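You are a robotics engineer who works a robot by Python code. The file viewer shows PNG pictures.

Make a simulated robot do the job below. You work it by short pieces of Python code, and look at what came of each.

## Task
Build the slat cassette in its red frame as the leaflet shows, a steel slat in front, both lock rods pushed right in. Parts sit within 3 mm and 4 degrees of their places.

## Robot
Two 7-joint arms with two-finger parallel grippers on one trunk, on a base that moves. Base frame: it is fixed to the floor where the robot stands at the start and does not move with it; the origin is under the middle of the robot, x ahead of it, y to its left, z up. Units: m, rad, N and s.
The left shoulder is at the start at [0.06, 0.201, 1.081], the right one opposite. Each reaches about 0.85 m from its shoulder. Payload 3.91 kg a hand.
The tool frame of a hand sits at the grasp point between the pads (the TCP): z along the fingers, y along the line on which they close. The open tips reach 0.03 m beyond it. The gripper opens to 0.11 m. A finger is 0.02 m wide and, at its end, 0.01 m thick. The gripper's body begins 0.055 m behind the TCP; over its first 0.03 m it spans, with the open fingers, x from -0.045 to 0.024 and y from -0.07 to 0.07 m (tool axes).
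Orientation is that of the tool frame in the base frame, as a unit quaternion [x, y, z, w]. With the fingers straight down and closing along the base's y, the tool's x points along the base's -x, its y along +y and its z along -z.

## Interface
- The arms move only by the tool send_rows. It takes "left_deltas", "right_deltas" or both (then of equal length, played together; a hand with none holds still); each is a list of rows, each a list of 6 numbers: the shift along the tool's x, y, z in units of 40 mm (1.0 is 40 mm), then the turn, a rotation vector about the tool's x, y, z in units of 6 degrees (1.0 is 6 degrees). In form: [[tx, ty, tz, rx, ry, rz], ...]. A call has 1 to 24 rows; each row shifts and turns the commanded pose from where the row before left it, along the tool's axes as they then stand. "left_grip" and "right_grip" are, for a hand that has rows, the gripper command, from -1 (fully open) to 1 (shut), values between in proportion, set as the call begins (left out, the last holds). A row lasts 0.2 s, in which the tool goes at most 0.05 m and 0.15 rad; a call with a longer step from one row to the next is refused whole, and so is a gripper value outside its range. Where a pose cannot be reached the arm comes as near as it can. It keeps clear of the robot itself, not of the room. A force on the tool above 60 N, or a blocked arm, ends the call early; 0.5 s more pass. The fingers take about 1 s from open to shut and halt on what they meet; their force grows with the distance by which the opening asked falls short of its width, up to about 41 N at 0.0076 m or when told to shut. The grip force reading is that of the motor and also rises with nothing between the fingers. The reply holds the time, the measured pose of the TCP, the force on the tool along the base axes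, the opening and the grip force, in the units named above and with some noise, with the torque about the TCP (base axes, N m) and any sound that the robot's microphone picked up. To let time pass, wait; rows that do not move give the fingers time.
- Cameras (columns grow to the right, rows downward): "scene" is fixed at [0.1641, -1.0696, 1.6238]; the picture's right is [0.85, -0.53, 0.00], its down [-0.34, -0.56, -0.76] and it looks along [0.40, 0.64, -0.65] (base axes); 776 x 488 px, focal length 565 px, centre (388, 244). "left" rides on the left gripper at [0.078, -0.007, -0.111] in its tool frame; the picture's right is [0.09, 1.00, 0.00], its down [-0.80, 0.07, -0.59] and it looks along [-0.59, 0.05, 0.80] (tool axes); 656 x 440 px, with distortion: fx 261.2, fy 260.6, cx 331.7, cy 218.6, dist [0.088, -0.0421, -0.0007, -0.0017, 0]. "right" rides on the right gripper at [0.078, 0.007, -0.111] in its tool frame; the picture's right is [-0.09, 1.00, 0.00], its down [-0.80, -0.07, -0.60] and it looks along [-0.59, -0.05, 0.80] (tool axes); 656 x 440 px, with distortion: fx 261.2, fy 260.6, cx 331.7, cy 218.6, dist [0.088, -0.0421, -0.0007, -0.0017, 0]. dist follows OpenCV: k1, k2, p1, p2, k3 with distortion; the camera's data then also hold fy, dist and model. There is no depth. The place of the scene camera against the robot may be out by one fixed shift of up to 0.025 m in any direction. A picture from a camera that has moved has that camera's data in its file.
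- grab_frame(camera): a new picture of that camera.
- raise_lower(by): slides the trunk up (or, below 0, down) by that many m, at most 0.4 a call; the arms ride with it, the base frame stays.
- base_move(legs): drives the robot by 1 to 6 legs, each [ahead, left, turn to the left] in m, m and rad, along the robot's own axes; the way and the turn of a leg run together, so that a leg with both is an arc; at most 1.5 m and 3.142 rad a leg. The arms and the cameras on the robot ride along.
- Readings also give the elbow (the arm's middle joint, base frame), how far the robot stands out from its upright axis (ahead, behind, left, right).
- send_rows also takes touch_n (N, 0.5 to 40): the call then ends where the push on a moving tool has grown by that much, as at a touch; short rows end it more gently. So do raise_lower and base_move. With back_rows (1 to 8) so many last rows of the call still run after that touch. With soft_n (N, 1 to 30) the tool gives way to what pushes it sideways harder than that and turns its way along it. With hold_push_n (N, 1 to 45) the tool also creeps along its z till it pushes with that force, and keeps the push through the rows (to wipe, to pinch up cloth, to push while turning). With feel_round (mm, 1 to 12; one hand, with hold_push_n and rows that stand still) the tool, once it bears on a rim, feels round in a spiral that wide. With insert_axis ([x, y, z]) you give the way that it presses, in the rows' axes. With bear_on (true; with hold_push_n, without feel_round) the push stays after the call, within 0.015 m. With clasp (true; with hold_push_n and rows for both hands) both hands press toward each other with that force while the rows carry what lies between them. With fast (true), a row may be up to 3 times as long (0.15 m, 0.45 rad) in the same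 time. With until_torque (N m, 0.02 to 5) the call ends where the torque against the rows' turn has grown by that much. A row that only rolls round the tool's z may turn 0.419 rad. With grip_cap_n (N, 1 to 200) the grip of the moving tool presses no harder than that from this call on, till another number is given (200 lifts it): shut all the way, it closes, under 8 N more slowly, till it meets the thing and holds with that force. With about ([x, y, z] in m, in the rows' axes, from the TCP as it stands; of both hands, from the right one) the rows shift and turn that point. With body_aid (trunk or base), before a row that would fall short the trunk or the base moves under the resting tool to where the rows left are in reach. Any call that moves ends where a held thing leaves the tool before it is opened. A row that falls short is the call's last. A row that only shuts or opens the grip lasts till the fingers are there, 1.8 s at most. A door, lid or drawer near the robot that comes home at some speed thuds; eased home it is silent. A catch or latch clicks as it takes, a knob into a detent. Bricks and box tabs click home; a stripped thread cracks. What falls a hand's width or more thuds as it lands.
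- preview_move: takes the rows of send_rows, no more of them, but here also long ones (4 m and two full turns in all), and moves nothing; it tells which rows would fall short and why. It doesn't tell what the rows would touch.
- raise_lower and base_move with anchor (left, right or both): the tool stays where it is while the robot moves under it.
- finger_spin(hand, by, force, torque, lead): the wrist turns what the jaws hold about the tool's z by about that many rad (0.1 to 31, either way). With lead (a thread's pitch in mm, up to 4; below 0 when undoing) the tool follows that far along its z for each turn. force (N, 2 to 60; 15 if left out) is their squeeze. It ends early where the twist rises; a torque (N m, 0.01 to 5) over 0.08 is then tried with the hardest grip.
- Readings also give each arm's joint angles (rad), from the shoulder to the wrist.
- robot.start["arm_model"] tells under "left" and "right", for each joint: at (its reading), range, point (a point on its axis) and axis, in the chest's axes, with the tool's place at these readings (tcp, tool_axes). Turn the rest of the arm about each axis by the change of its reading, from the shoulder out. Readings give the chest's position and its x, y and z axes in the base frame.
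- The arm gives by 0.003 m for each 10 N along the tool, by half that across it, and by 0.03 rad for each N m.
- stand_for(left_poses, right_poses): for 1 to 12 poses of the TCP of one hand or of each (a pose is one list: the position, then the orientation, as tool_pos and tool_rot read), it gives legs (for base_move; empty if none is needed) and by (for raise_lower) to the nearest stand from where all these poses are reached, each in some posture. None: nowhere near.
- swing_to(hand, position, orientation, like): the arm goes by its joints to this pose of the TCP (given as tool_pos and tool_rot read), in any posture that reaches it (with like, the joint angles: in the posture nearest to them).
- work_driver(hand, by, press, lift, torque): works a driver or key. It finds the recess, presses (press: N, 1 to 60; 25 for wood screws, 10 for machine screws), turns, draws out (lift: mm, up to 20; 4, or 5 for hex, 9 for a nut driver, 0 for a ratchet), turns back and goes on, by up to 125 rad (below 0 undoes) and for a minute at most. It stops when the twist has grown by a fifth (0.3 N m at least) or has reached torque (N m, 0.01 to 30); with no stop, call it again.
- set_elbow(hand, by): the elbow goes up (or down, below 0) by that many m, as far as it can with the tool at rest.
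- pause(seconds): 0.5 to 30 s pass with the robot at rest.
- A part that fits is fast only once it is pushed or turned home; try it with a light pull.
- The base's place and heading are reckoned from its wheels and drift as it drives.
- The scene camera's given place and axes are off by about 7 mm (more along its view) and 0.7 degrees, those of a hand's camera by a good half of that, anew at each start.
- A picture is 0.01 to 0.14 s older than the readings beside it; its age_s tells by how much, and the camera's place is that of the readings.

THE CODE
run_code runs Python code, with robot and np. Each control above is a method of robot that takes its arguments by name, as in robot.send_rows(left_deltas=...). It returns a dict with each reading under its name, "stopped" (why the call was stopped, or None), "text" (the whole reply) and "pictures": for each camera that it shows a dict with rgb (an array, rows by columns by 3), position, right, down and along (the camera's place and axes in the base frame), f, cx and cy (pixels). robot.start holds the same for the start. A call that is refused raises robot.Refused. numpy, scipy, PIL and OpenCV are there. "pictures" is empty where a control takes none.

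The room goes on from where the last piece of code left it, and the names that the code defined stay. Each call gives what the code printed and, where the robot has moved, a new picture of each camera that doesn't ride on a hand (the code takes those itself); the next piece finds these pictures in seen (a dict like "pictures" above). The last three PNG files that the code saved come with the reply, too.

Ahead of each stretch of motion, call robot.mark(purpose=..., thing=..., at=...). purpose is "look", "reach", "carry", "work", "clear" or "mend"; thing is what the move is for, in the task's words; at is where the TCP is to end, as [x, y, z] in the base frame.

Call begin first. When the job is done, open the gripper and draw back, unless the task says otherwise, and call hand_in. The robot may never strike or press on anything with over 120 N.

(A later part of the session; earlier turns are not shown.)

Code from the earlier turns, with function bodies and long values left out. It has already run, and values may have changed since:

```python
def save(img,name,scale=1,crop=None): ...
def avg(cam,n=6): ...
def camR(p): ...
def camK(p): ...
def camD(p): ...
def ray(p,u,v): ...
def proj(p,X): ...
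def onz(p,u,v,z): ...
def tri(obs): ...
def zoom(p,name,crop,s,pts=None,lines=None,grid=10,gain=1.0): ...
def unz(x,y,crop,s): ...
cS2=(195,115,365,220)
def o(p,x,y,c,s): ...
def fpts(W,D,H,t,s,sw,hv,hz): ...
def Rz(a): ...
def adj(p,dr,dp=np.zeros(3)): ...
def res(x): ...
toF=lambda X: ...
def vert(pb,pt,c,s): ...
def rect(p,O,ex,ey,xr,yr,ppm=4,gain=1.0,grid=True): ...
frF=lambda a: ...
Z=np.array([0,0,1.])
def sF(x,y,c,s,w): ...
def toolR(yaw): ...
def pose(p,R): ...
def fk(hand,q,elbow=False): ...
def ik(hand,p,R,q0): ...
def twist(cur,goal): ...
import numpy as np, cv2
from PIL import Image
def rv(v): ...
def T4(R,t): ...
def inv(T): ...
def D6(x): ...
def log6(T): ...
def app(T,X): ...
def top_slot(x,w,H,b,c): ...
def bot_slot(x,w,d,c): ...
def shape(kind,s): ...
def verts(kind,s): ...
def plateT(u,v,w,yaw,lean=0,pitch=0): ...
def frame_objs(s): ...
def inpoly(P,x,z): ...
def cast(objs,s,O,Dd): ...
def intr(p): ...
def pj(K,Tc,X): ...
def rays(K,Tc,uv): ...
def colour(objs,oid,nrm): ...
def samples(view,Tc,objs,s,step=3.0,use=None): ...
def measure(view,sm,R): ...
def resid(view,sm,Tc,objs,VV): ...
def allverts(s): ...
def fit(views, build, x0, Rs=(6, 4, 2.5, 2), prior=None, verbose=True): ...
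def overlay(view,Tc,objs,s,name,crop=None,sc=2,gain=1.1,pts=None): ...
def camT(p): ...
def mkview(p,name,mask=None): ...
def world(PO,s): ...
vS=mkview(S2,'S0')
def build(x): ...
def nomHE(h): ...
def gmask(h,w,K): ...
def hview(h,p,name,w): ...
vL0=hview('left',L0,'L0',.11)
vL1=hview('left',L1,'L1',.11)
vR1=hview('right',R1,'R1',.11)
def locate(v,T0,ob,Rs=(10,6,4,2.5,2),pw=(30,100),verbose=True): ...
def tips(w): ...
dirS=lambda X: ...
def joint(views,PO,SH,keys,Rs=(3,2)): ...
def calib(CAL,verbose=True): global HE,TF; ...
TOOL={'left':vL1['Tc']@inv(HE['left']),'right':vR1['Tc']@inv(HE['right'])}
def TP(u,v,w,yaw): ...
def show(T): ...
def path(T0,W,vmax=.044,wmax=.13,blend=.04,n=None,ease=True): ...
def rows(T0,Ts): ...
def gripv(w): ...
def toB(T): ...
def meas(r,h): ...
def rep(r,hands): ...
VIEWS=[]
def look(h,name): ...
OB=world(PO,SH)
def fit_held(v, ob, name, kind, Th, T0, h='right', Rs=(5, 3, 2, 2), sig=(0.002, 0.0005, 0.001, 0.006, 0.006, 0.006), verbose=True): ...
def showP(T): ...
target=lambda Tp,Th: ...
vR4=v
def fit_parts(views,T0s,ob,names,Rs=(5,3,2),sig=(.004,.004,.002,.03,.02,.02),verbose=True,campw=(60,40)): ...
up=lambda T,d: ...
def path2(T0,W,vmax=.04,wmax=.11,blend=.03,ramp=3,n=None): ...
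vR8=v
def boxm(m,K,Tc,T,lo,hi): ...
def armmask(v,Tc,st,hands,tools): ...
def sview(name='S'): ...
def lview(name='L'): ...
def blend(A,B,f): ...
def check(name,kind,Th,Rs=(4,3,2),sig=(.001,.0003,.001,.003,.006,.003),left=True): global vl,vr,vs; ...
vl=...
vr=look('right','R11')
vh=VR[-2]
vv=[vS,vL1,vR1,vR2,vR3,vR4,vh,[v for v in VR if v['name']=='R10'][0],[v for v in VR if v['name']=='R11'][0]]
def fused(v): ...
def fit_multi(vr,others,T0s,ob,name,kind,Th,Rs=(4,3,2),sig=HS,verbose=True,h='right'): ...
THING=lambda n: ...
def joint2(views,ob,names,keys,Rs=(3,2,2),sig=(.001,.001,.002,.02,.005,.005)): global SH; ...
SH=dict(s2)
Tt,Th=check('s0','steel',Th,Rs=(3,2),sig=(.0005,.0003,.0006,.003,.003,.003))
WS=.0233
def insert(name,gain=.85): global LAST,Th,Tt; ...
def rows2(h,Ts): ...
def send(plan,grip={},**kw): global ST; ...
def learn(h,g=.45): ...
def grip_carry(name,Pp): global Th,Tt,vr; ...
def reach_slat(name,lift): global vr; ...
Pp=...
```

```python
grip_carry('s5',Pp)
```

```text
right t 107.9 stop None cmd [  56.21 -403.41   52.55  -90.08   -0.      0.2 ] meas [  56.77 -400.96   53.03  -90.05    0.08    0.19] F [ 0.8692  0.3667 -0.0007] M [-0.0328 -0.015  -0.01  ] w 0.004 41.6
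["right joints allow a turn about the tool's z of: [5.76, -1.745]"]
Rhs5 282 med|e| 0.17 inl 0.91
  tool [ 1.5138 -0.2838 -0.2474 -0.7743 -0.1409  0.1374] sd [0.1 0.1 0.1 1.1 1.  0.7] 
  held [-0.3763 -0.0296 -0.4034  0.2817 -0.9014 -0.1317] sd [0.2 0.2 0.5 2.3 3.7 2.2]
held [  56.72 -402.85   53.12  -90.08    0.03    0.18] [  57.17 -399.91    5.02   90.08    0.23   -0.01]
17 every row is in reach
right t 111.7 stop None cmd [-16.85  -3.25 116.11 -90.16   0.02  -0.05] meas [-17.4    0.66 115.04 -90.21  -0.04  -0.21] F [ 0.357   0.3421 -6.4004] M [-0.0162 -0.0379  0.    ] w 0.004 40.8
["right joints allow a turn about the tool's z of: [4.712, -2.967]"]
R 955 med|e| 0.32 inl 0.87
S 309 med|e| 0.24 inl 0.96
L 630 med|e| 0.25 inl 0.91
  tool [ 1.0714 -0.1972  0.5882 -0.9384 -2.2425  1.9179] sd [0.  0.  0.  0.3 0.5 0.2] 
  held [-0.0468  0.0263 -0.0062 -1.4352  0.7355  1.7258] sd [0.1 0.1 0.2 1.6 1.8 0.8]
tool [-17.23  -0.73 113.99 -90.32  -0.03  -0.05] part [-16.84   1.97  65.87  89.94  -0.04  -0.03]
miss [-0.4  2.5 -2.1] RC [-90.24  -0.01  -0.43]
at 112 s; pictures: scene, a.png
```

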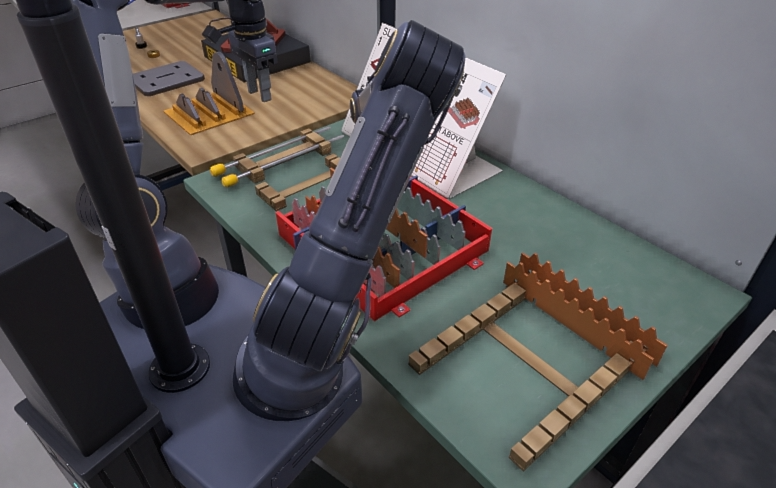

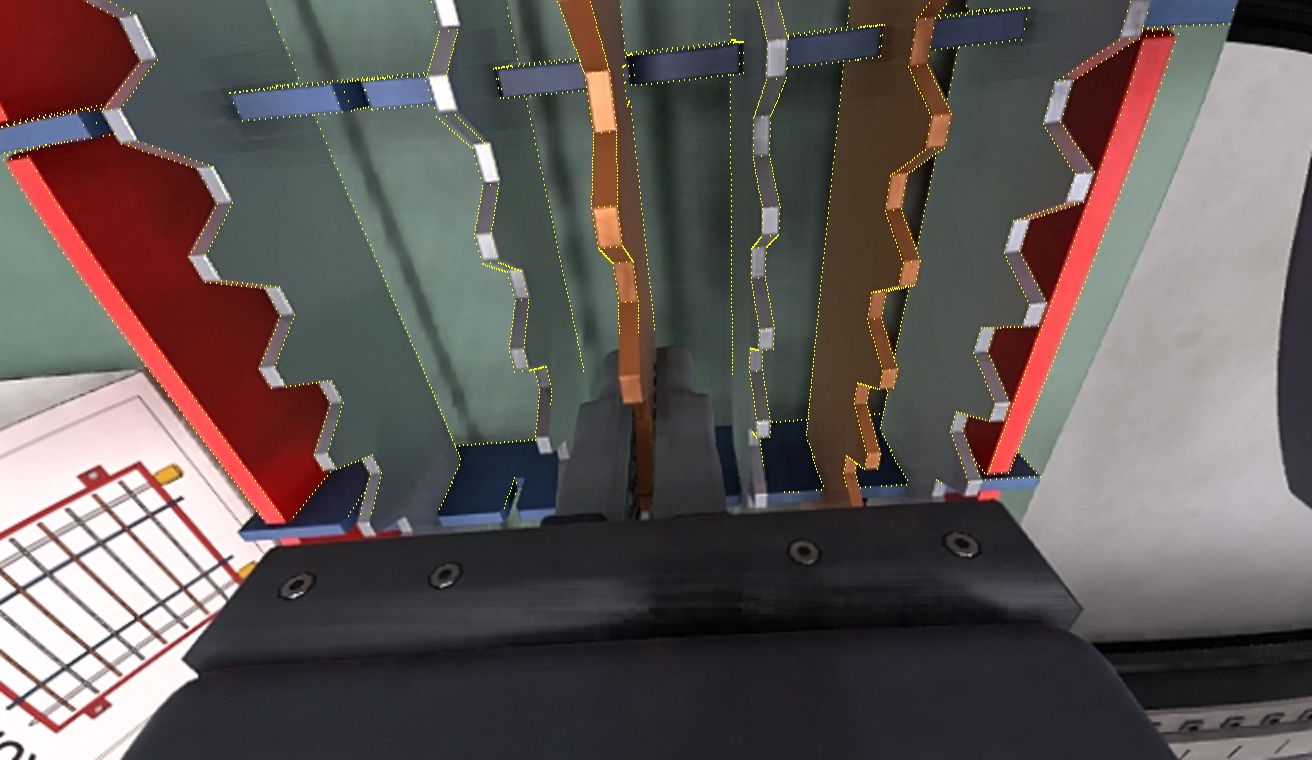

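```python
if insert('s5',.9): Pp=reach_slat('s6',.08)
```

```text
right t 115.0 stop stopped in row 14 (right hand): the force on the tool changed by as much as was asked; the commanded pose now lies on the row's line, as far along as the tool got cmd [-17.23  -1.33  72.04 -90.21  -0.02  -0.05] meas [-17.23  -1.33  72.04 -90.21  -0.02  -0.05] F [-0.1126 -0.694  -3.5994] M [ 0.1809 -0.0088  0.0199] w 0.004 41.2
["right joints allow a turn about the tool's z of: [4.712, -2.967]", "stopped in row 14 (right hand): the force on the tool changed by as much as was asked; the commanded pose now lies on the row's line, as far along as the tool got"]
R 875 med|e| 0.43 inl 0.68
S 313 med|e| 0.24 inl 0.96
L 554 med|e| 0.23 inl 0.92
  tool [ 0.4671 -0.3936  1.1062 -0.3685 -1.9562  0.5403] sd [0.  0.  0.  0.3 0.6 0.2] 
  held [ 0.1191 -0.0436  0.1826 -0.6758 -2.4792  0.1136] sd [0.2 0.1 0.2 2.2 2.2 0.9]
tool [-16.6   -2.36  71.44 -90.3   -0.04   0.15] part [-16.17   0.62  23.52  89.97   0.3   -0.06]
SEATED
right t 115.8 stop None cmd [-16.6   -2.36  71.44 -90.3   -0.04   0.15] meas [-17.95  -2.03  72.24 -90.21  -0.36  -0.18] F [ 0.15   -0.3277  0.3002] M [-0.0035  0.0411 -0.    ] w 0.0199 0.1
["right joints allow a turn about the tool's z of: [4.712, -2.967]"]
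free [-16.07  -3.19  70.98 -90.29  -0.41  -0.23]
16 every row is in reach
right t 119.6 stop None cmd [  99.4  -400.16   53.08  -90.      0.      0.  ] meas [  99.42 -399.01   51.11  -89.64    0.24    0.18] F [ 0.0827 -0.1149 -0.3999] M [ 0.0083 -0.0114  0.02  ] w 0.0199 0.1
["right joints allow a turn about the tool's z of: [5.585, -1.745]"]
Rgs6 187 med|e| 0.13 inl 0.97
s6 [  99.73 -400.01    4.73   89.95    0.05    0.09] sd [0.2 0.2 0.4 3.1 2.5 1.8]
miss [ 0.2 -1.3 -2.1] RC [-89.91   0.33  -0.04]
tool [  99.59 -401.46   51.03  -89.76    0.14    0.06] part in tool [-1.3984 -0.0298 46.2953]
at 120 s; pictures: scene, b.png, a.png
```

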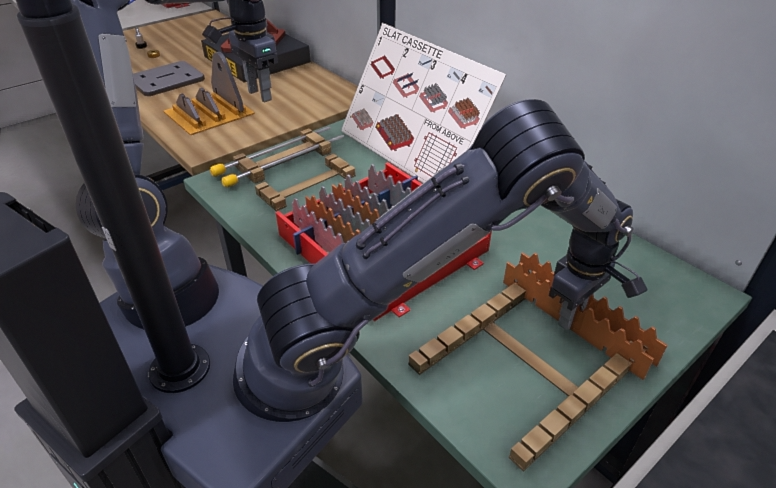

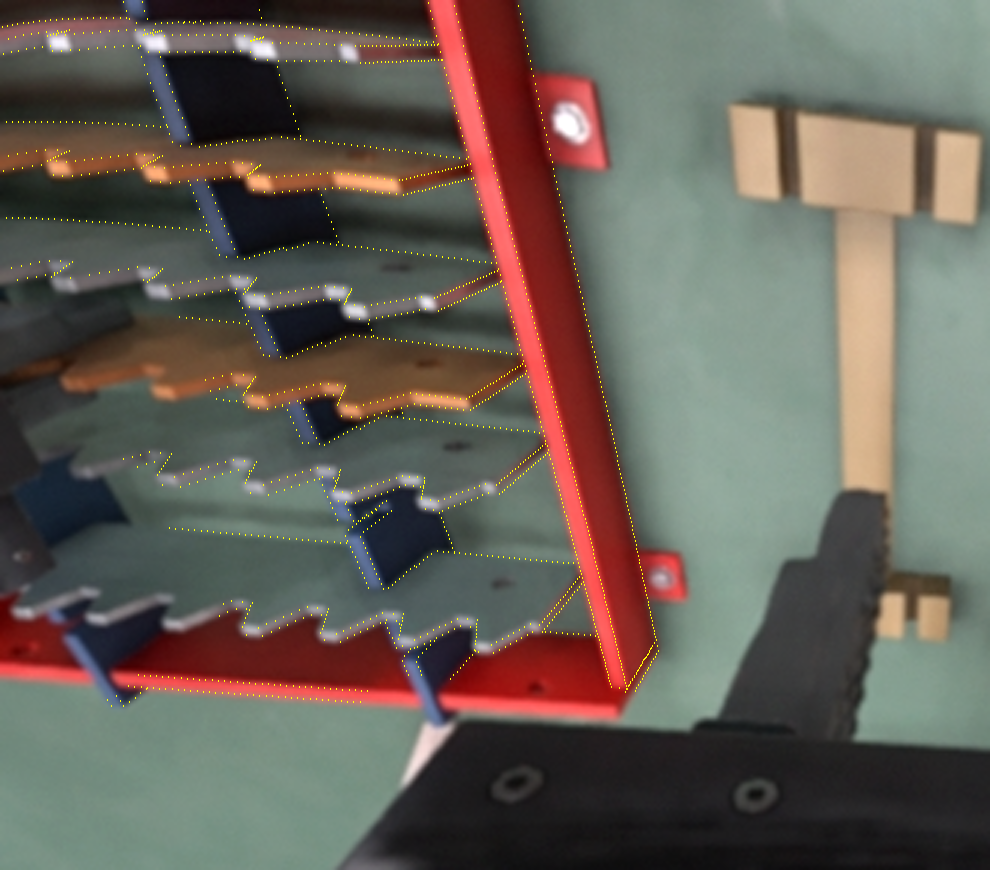

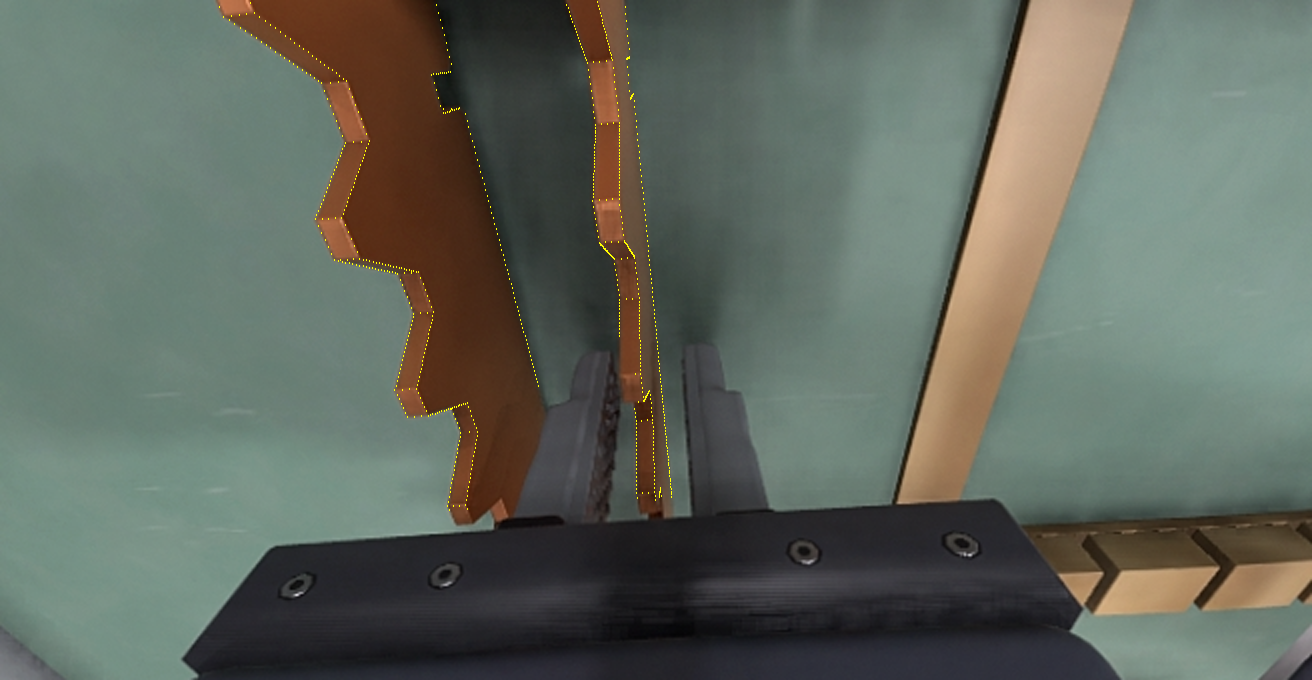

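```python
grip_carry('s6',Pp)
```

```text
right t 120.3 stop None cmd [  99.59 -401.46   51.03  -89.76    0.14    0.06] meas [  99.91 -399.09   51.21  -89.89   -0.01    0.12] F [-1.6434 -0.1414 -0.4992] M [-0.0577  0.0193 -0.15  ] w 0.0039 41.1
["right joints allow a turn about the tool's z of: [5.585, -1.745]"]
Rhs6 166 med|e| 0.13 inl 0.98
  tool [ 2.1715  0.1356  0.5178 -1.1238  0.1408  1.3429] sd [0.1 0.1 0.2 1.8 2.4 1.5] 
  held [ 0.1546 -0.0083 -0.3877  0.4079  0.1894 -0.4273] sd [0.2 0.2 0.5 2.3 3.8 2.3]
held [ 100.07 -401.53   51.11  -90.02   -0.06    0.11] [ 100.43 -399.88    4.43   90.12    0.1     0.09]
17 every row is in reach
right t 124.1 stop None cmd [ 51.17  -2.06 114.68 -90.15   0.02   0.01] meas [ 50.59  -1.66 117.21 -89.73   0.15   0.1 ] F [-0.8559 -0.2729 -6.0994] M [-0.0166  0.0229  0.02  ] w 0.0039 40.2
["right joints allow a turn about the tool's z of: [4.712, -2.618]"]
R 998 med|e| 0.27 inl 0.82
S 265 med|e| 0.21 inl 0.96
L 594 med|e| 0.26 inl 0.89
  tool [ 0.0786 -0.4794  0.9403 -1.5117  0.6205  0.6198] sd [0.  0.  0.  0.3 0.5 0.2] 
  held [-0.0026  0.0224  0.3755 -1.1867 -1.21    2.0721] sd [0.1 0.1 0.2 2.2 1.9 1.1]
tool [ 50.27  -1.34 116.28 -89.76   0.08   0.06] part [50.71  0.26 69.98 90.5   0.12 -0.12]
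miss [-0.9  0.7  1.6] RC [-89.98   0.41  -0.05]
at 124 s; pictures: scene, a.png
```

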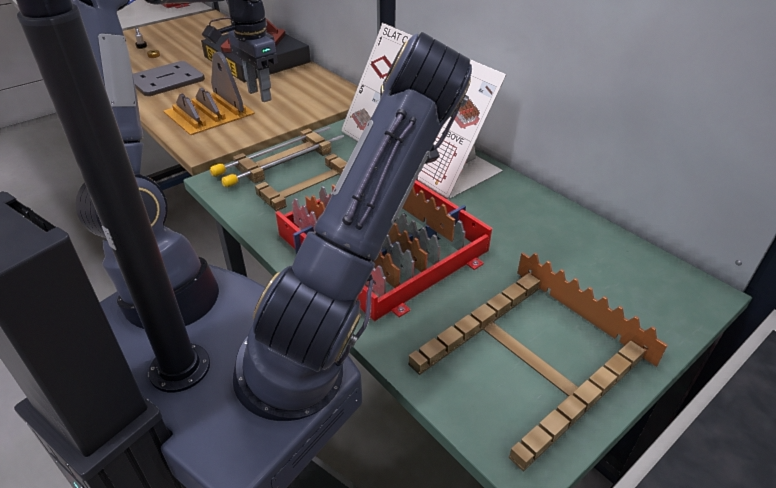

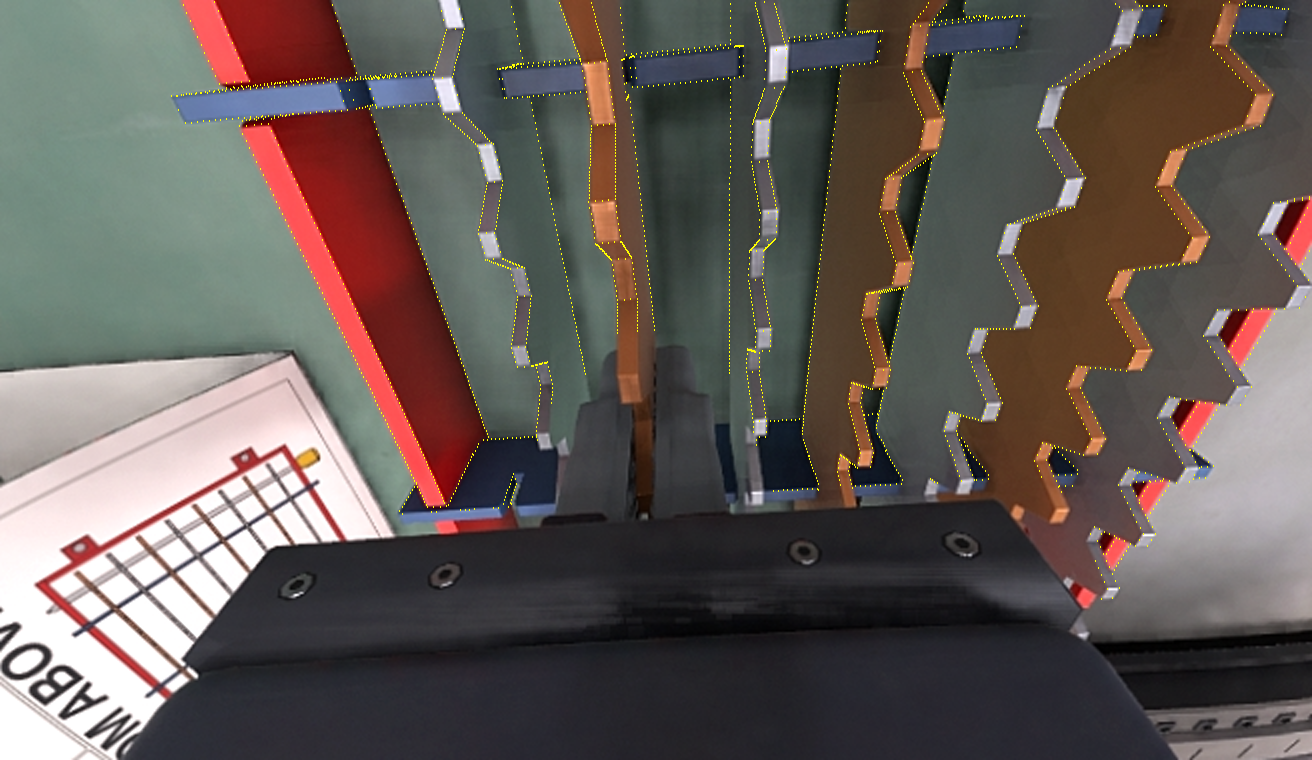

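```python
if insert('s6',.8): Pp=reach_slat('s7',.08)
```

```text
right t 127.5 stop stopped in row 14 (right hand): the force on the tool changed by as much as was asked; the commanded pose now lies on the row's line, as far along as the tool got cmd [ 49.48  -0.92  69.81 -90.12   0.46  -0.09] meas [ 49.48  -0.92  69.81 -90.12   0.46  -0.09] F [ 0.1202 -1.1363 -3.2991] M [0.1347 0.0189 0.0099] w 0.0039 40.8
["right joints allow a turn about the tool's z of: [4.538, -2.618]", "stopped in row 14 (right hand): the force on the tool changed by as much as was asked; the commanded pose now lies on the row's line, as far along as the tool got"]
R 863 med|e| 0.38 inl 0.74
S 262 med|e| 0.21 inl 0.95
L 576 med|e| 0.23 inl 0.90
  tool [ 0.2799 -1.8539  0.1225  0.0571 -1.2249  1.7373] sd [0.  0.  0.  0.3 0.4 0.2] 
  held [ 0.1613 -0.0491  0.1945 -0.206  -2.961  -0.3785] sd [0.2 0.1 0.2 2.3 2.3 1.2]
tool [ 51.62  -0.97  69.45 -90.21   0.37   0.06] part [52.35  0.8  23.35 90.03  0.29 -0.42]
SEATED
right t 128.1 stop None cmd [ 51.62  -0.97  69.45 -90.21   0.37   0.06] meas [ 51.71   0.35  70.31 -90.12   0.46  -0.09] F [-0.8248  0.5383  0.5999] M [-0.0051  0.0312 -0.02  ] w 0.0198 0.0
["right joints allow a turn about the tool's z of: [4.538, -2.618]"]
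free [ 51.91  -0.63  70.12 -90.2    0.33   0.04]
16 every row is in reach
right t 132.3 stop None cmd [ 141.39 -400.13   53.08  -90.      0.      0.  ] meas [ 139.77 -396.88   54.59  -90.05    0.12   -0.22] F [-0.099   0.0153 -0.7   ] M [ 0.0032  0.0197 -0.02  ] w 0.0198 0.2
["right joints allow a turn about the tool's z of: [5.411, -1.745]"]
Rgs7 116 med|e| 0.17 inl 0.94
s7 [ 141.64 -399.33    4.96   90.     -0.02   -0.09] sd [0.7 0.6 0.4 3.2 2.5 1.9]
miss [-1.2  0.8  2. ] RC [-90.25   0.01  -0.31]
tool [ 140.22 -399.37   55.06  -90.17    0.16   -0.28] part in tool [-0.2827 -1.277  50.1085]
at 132 s; pictures: scene, b.png, a.png
```

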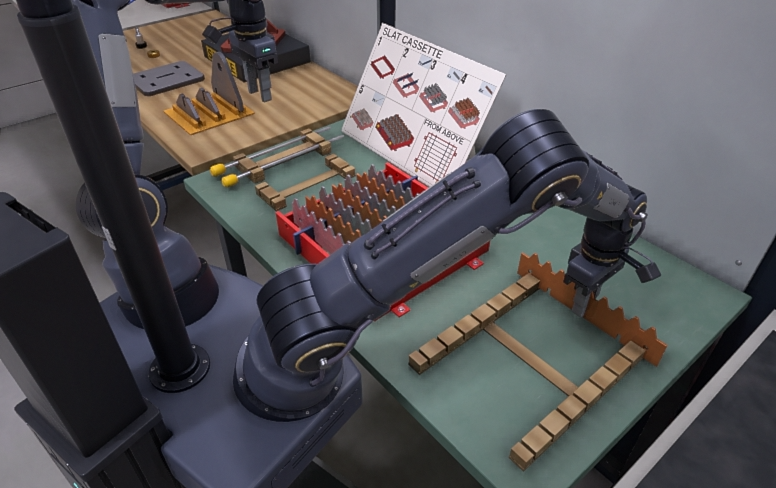

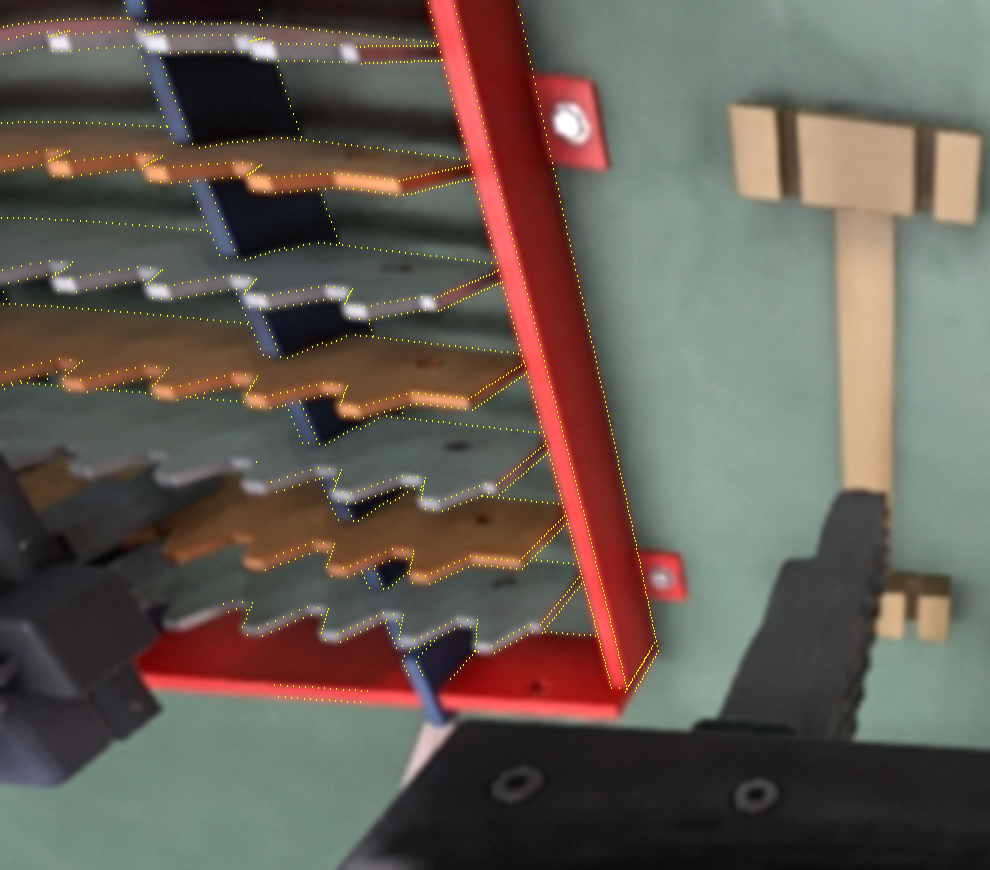

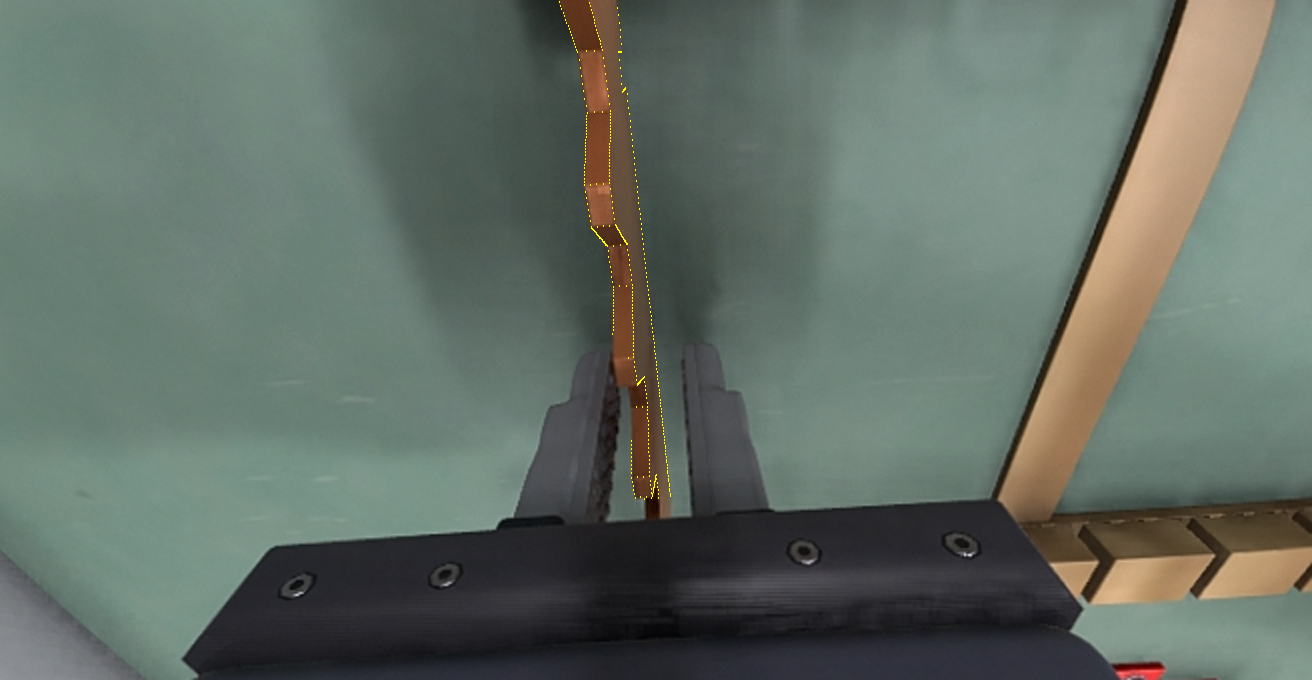

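```python
grip_carry('s7',Pp)
```

```text
right t 133.5 stop None cmd [ 140.22 -399.37   55.06  -90.17    0.16   -0.28] meas [ 139.74 -397.08   54.89  -90.05    0.12   -0.22] F [0.5109 0.022  3.1998] M [-0.0115 -0.0083  0.01  ] w 0.0039 41.3
["right joints allow a turn about the tool's z of: [5.411, -1.745]"]
Rhs7 81 med|e| 0.19 inl 0.95
  tool [ 0.259   0.1508  0.4861  1.5665  0.4481 -0.6801] sd [1.  1.  0.9 2.7 2.7 2.4] 
  held [ 0.0371 -0.0542 -0.6581  0.3227 -1.9623  0.4462] sd [0.2 0.2 0.5 2.4 3.9 2.3]
held [ 139.76 -398.34   54.76  -90.06    0.19   -0.24] [ 140.38 -398.23    4.     90.14   -0.12   -0.17]
17 every row is in reach
right t 137.7 stop None cmd [119.13  -0.72 118.77 -90.2    0.02  -0.11] meas [118.71  -1.98 118.38 -90.21  -0.52  -0.17] F [ 0.3727  0.4405 -6.9005] M [ 0.0197 -0.0032 -0.03  ] w 0.0039 40.7
["right joints allow a turn about the tool's z of: [4.538, -2.443]"]
R 852 med|e| 0.31 inl 0.84
S 169 med|e| 0.21 inl 0.91
L 725 med|e| 0.29 inl 0.90
  tool [-0.5856 -0.689   1.9354 -4.5391  0.583  -0.4847] sd [0.1 0.  0.1 0.5 0.6 0.3] 
  held [ 0.0981 -0.103   0.4275 -0.801  -2.0549 -1.3713] sd [0.1 0.2 0.3 2.3 2.4 1.8]
tool [119.82  -1.32 116.47 -90.25  -0.79  -0.17] part [119.69  -1.05  66.13  89.87   0.06   0.76]
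miss [ 0.7 -0.6 -2.3] RC [-90.43  -0.16  -0.32]
at 138 s; pictures: scene, a.png
```

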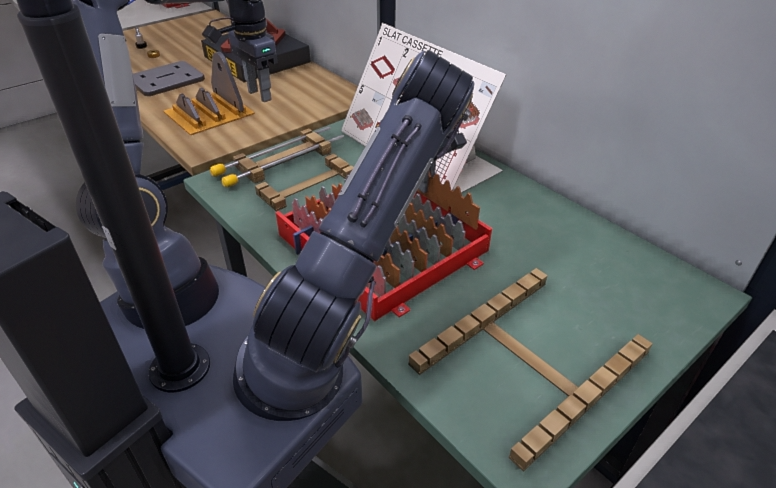

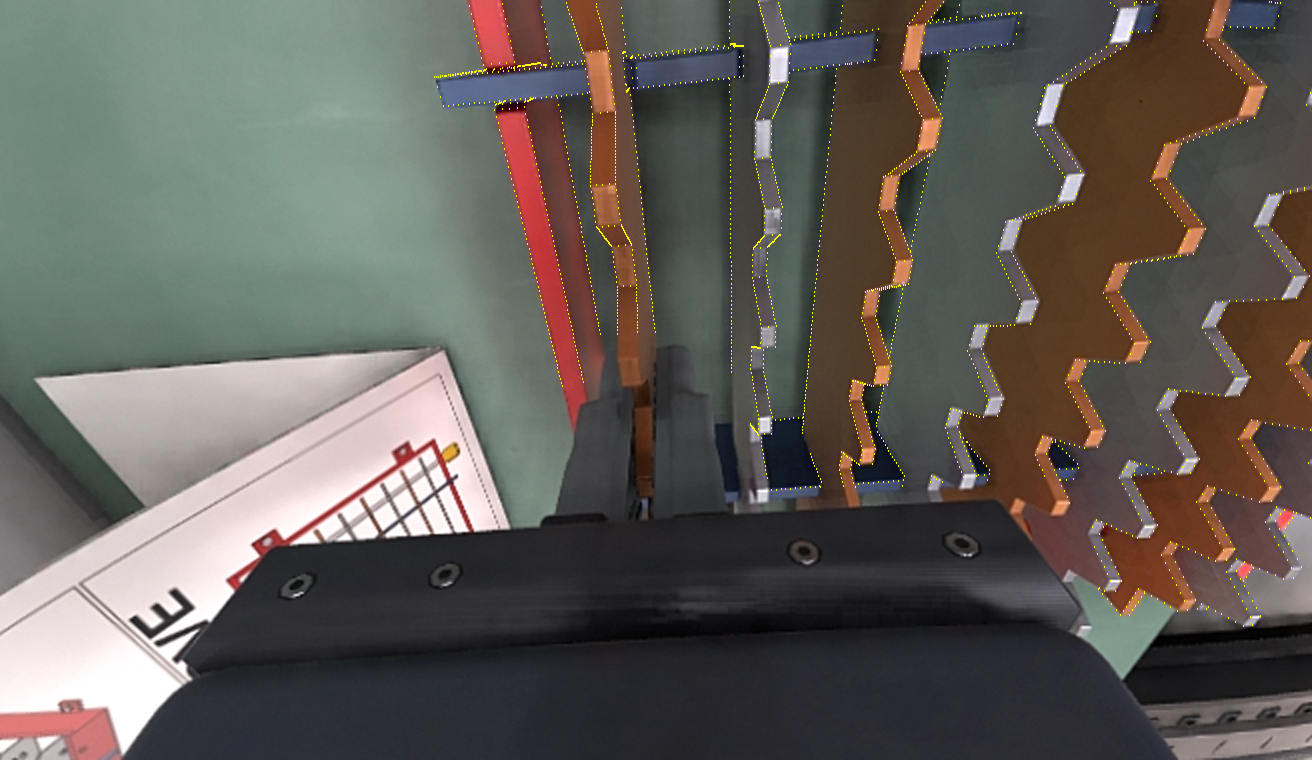

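```python
ok=insert('s7',.8)
zoom(vl,'a.png',(330,0,480,260),6,gain=1.1)
```

```text
right t 140.1 stop stopped in row 9 (right hand): the force on the tool changed by as much as was asked; the commanded pose now lies on the row's line, as far along as the tool got cmd [119.04  -1.75  88.18 -90.05   0.19  -0.47] meas [119.04  -1.75  88.18 -90.05   0.19  -0.47] F [-0.1639 -0.3823 -3.9996] M [0.2038 0.0078 0.0699] w 0.0039 41.2
["right joints allow a turn about the tool's z of: [4.538, -2.443]", "stopped in row 9 (right hand): the force on the tool changed by as much as was asked; the commanded pose now lies on the row's line, as far along as the tool got"]
R 789 med|e| 0.40 inl 0.71
S 164 med|e| 0.19 inl 0.95
L 677 med|e| 0.27 inl 0.88
  tool [ 0.2656 -0.3339  0.6318 -3.3866 -0.9729  0.3614] sd [0.  0.  0.1 0.5 0.6 0.3] 
  held [ 0.2132  0.0015 -0.1333 -0.0349 -3.9773  0.5057] sd [0.2 0.2 0.3 2.3 3.2 1.7]
tool [119.6   -2.17  87.61 -90.13   0.06  -0.32] part [120.21  -1.83  37.14  90.02   0.13  -0.09]
NOT SEATED
at 140 s; pictures: scene, b.png, a.png
```

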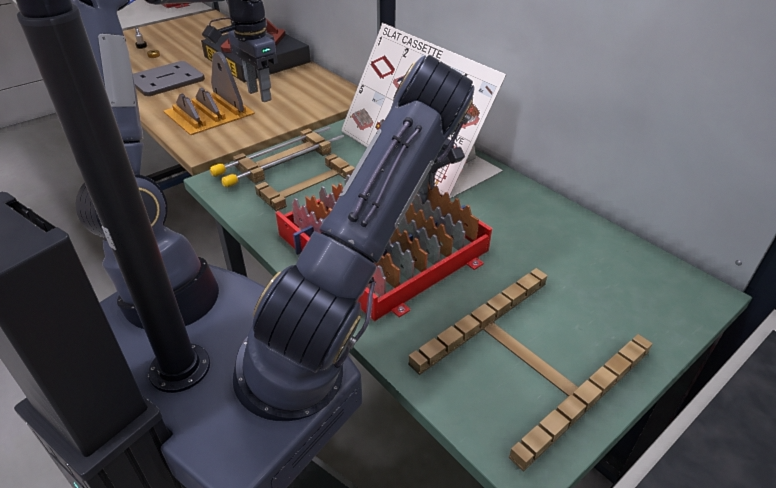

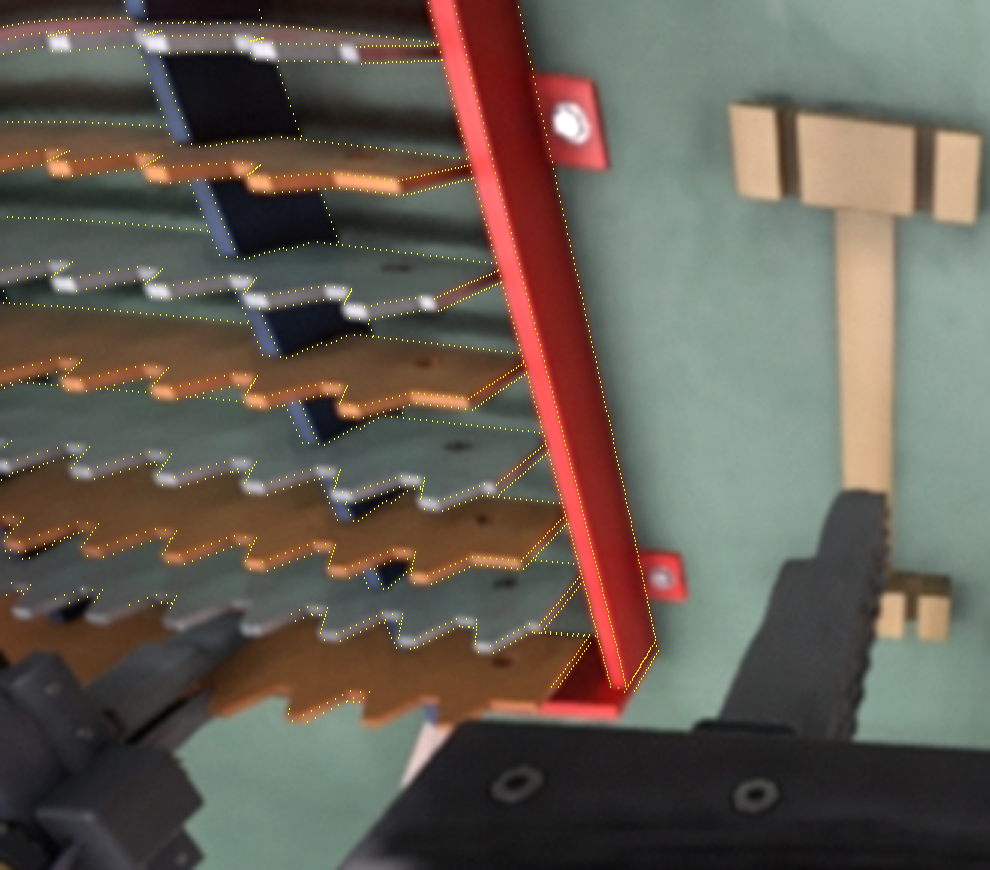

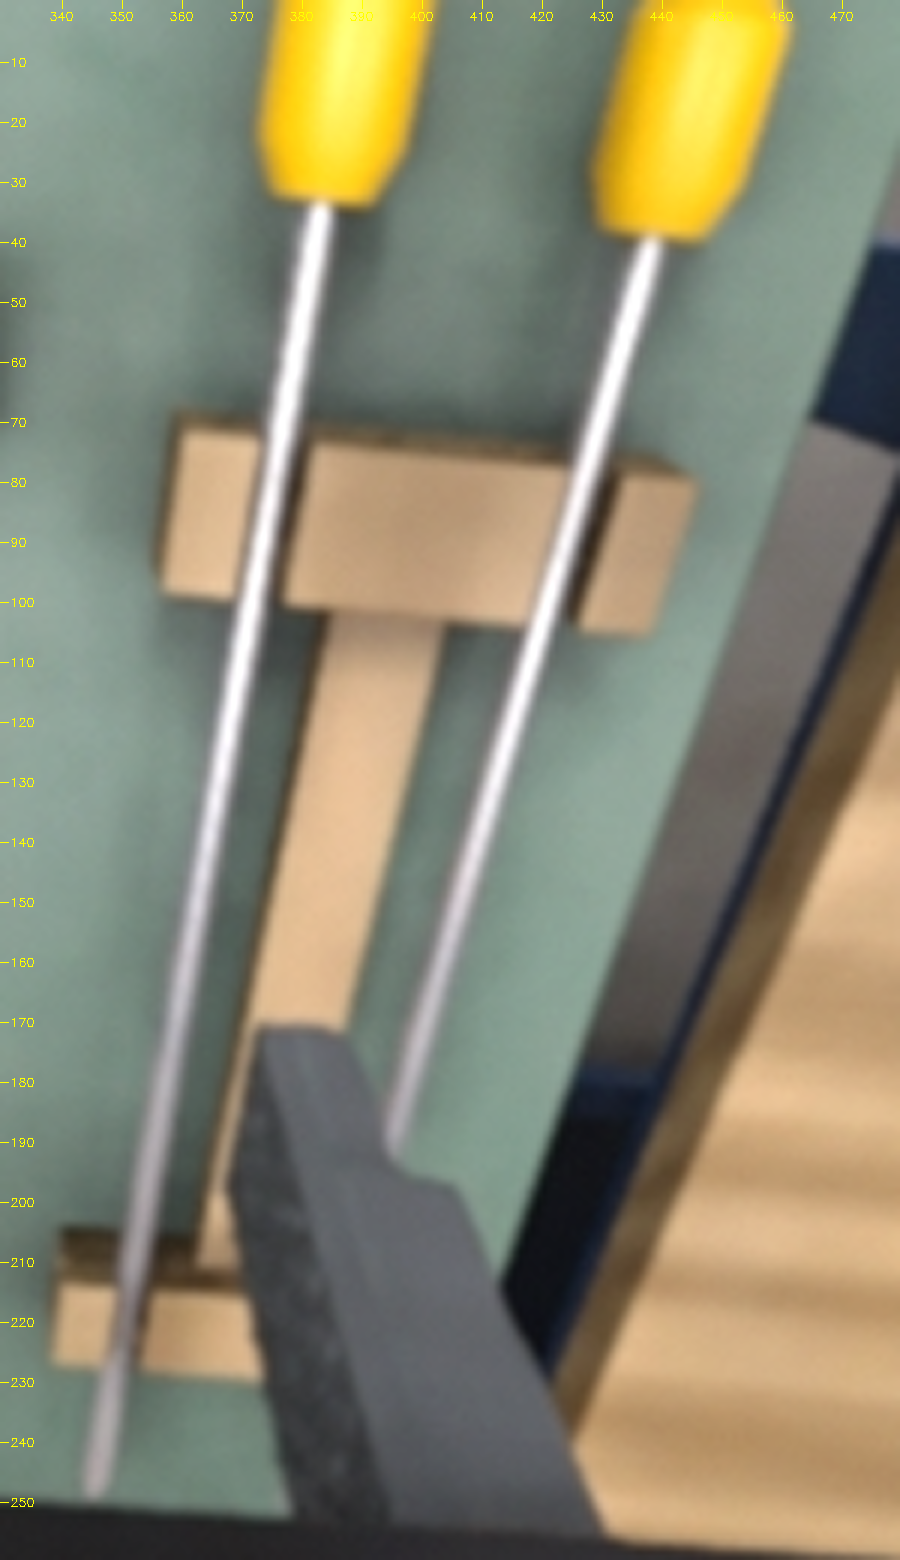

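```python
Tt=TOOL['right'];z0=(Tt@Th)[2,3];name='s7'
aim=T4(Tt[:3,:3],Tt[:3,3]+[-.0003,.0022,0])
robot.mark(purpose='mend',thing='copper slat',at=toB(up(aim,WS-z0)))
r=send({'right':[up(aim,.0015)]+[up(aim,z-z0) for z in (.0365,.0335,.030,.027,.024,.0215,.019,.0165,.014)]},touch_n=12)
Tt,Th=check(name,'cu',Th,Rs=(5,3,2),sig=(.0007,.0003,.0007,.003,.006,.003));TOOL['right']=Tt
overlay(vr,vr['Tc'],vr['objs'],SH,'a.png',(0,0,656,380),2);
```

```text
right t 142.7 stop stopped in row 10 (right hand): the force on the tool changed by as much as was asked; the commanded pose now lies on the row's line, as far along as the tool got cmd [120.09   0.39  72.98 -90.05   0.27  -0.4 ] meas [120.09   0.39  72.98 -90.05   0.27  -0.4 ] F [-0.8871 -0.4693 -4.7993] M [ 0.0984  0.045  -0.0001] w 0.0039 41.2
["right joints allow a turn about the tool's z of: [4.538, -2.443]", "stopped in row 10 (right hand): the force on the tool changed by as much as was asked; the commanded pose now lies on the row's line, as far along as the tool got"]
R 763 med|e| 0.43 inl 0.69
S 165 med|e| 0.21 inl 0.92
L 665 med|e| 0.26 inl 0.88
  tool [ 0.0469 -0.3974  0.9901 -4.2516 -0.0878  3.7681] sd [0.  0.  0.1 0.6 0.7 0.3] 
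  held [-0.0721 -0.0198 -0.4888  0.3244  1.8203  0.1185] sd [0.2 0.2 0.4 2.3 2.8 1.9]
tool [119.81   0.36  72.71 -90.31   0.05  -0.33] part [120.43   0.62  21.75  89.85   0.03  -0.07]
at 143 s; pictures: scene, a.png
```

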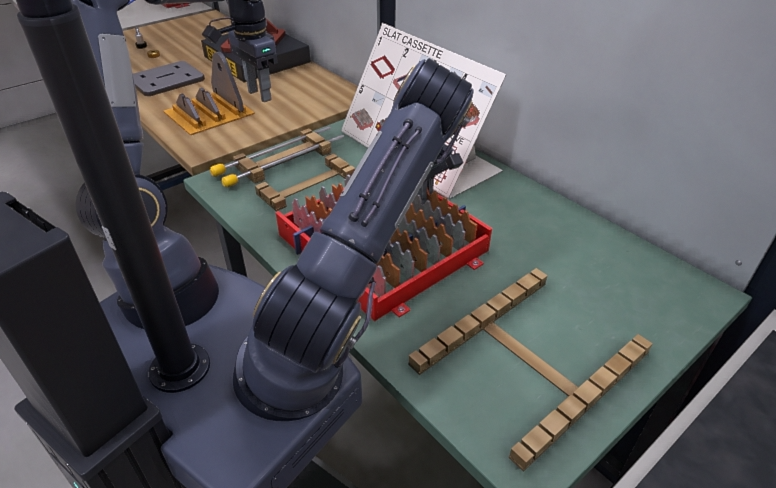

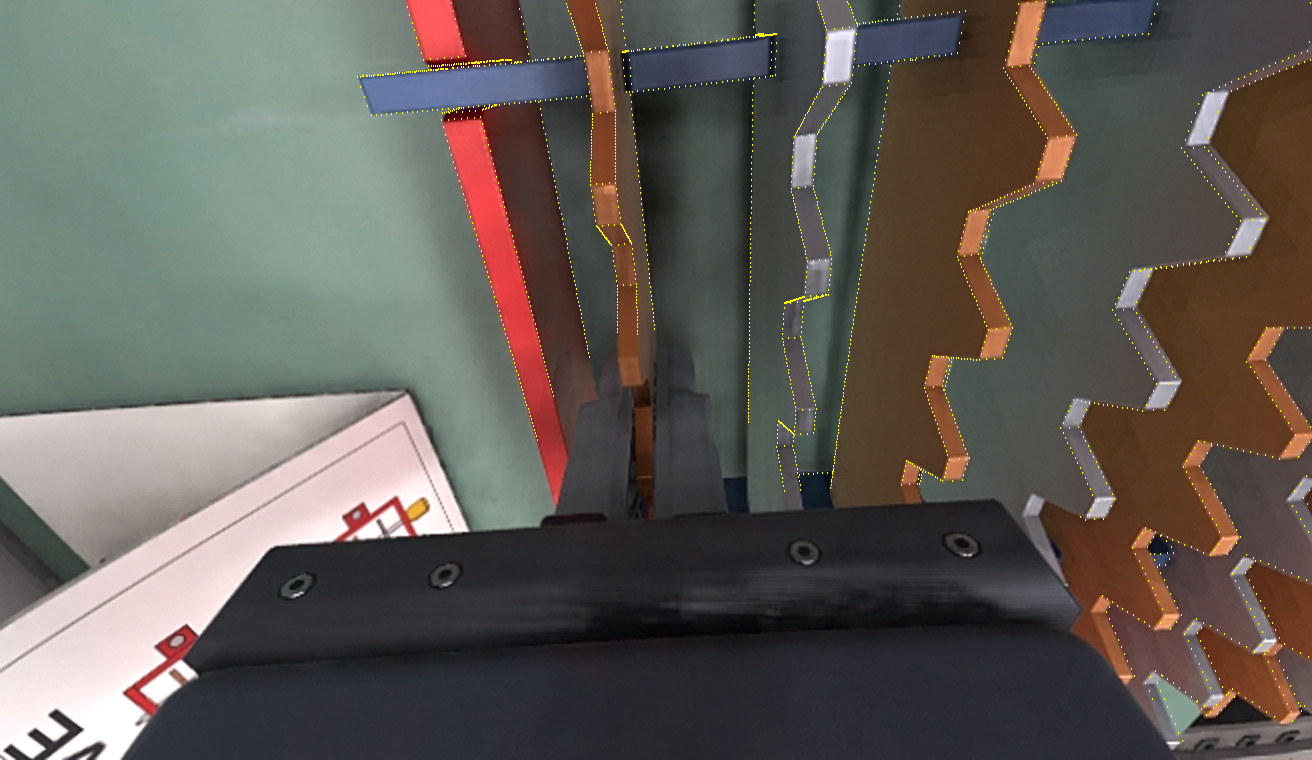

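```python
OB['s7']=('cu',plateT(.120,.0005,WS,np.pi/2));LAST='copper slat'
def asP(v,Tc=None):
    Tc=v['Tc'] if Tc is None else Tc;K=v['K']
    return dict(rgb=v['rgb'],position=Tc[:3,3],right=Tc[:3,0],down=Tc[:3,1],along=Tc[:3,2],f=K[0],fy=K[1],cx=K[2],cy=K[3],dist=np.array(K[4:]))
def rz(v,O,ex,ey,h=.012,ppm=14,gain=1.5):
    im=rect(asP(v),O,ex,ey,(-h,h),(-h,h),ppm,gain,grid=False);c=im.shape[0]//2
    cv2.circle(im,(c,c),4*ppm,(255,255,0),1);cv2.drawMarker(im,(c,c),(255,255,0),0,9,1);return im
VR=[v for v in VIEWS if v['hand']=='right' and 'Tc' in v];print([(i,v['name']) for i,v in enumerate(VR)])
R10=vv[7];ey=np.array([0,1.,0])
i0=[i for i,v in enumerate(VR) if v['name']=='Rhs0'][0]
i3=[i for i,v in enumerate(VR) if v['name']=='Rhs3'][0]
t=[rz(R10,[.1018,-.4002+.123,.005+.025],ey,Z),rz(R10,[.0597,-.4002+.123,.005+.025],ey,Z),rz(VR[i0+2],[.146,.123,.049],ey,Z),rz(VR[i0+3],[.146,.123,.049],ey,Z)]
t2=[rz(vh,[.146,.123,.049],ey,Z),rz(vR4,[-.146,.123,.049],ey,Z),rz(vS,[-.154,.123,.049],ey,Z),rz(vS,[-.154,-.123,.049],ey,Z)]
t3=[rz(VR[i3+1],[-.1163,.123,.049],ey,Z),rz(vS,[.146,-.123,.049],ey,Z),rz(vS,[.146,.123,.049],ey,Z),rz(vR1,[.146,-.123,.049],ey,Z)]
Image.fromarray(np.vstack([np.hstack(t),np.hstack(t2),np.hstack(t3)])).save('a.png')
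PS=asP(vS);PL=asP(vl);PL0=asP(vL0);PL1=asP(vL1);P8=asP(vR8)
print('near front',tri([(PL,383,33.5),(PS,*unz(340,497,cS2,8)),(PL0,392.7,143.5)]))
print('far front',tri([(PL,438.5,39.3),(PS,*unz(243,414,cS2,8)),(PL0,435.7,140)]))
print('near tip',tri([(PS,*unz(1192,167,cS2,8)),(P8,616.5,290.5)]))
zoom(P8,'b.png',(590,210,656,310),10)
```

```text
[(0, 'R2'), (1, 'R3'), (2, 'R4'), (3, 'R5'), (4, 'R6'), (5, 'R8'), (6, 'R9'), (7, 'R'), (8, 'R10'), (9, 'R11'), (10, 'R'), (11, 'R'), (12, 'Rgs0'), (13, 'Rhs0'), (14, 'R'), (15, 'R'), (16, 'R'), (17, 'Rgs1'), (18, 'Rhs1'), (19, 'R'), (20, 'R'), (21, 'Rgs2'), (22, 'Rhs2'), (23, 'R'), (24, 'R'), (25, 'Ro'), (26, 'Rgs3'), (27, 'Rhs3'), (28, 'R'), (29, 'R'), (30, 'Ro'), (31, 'Rgs4'), (32, 'Rhs4'), (33, 'R'), (34, 'R'), (35, 'Ro'), (36, 'Rgs5'), (37, 'Rhs5'), (38, 'R'), (39, 'R'), (40, 'Ro'), (41, 'Rgs6'), (42, 'Rhs6'), (43, 'R'), (44, 'R'), (45, 'Ro'), (46, 'Rgs7'), (47, 'Rhs7'), (48, 'R'), (49, 'R'), (50, 'R')]
near front (array([-0.1282,  0.3891,  0.0232]), [0.0019, 0.0016, 0.0011])
far front (array([-0.1285,  0.4491,  0.0235]), [0.0018, 0.0016, 0.0009])
near tip (array([0.1945, 0.3949, 0.016 ]), [0.0006, 0.0006])
at 143 s; pictures: a.png, b.png
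```

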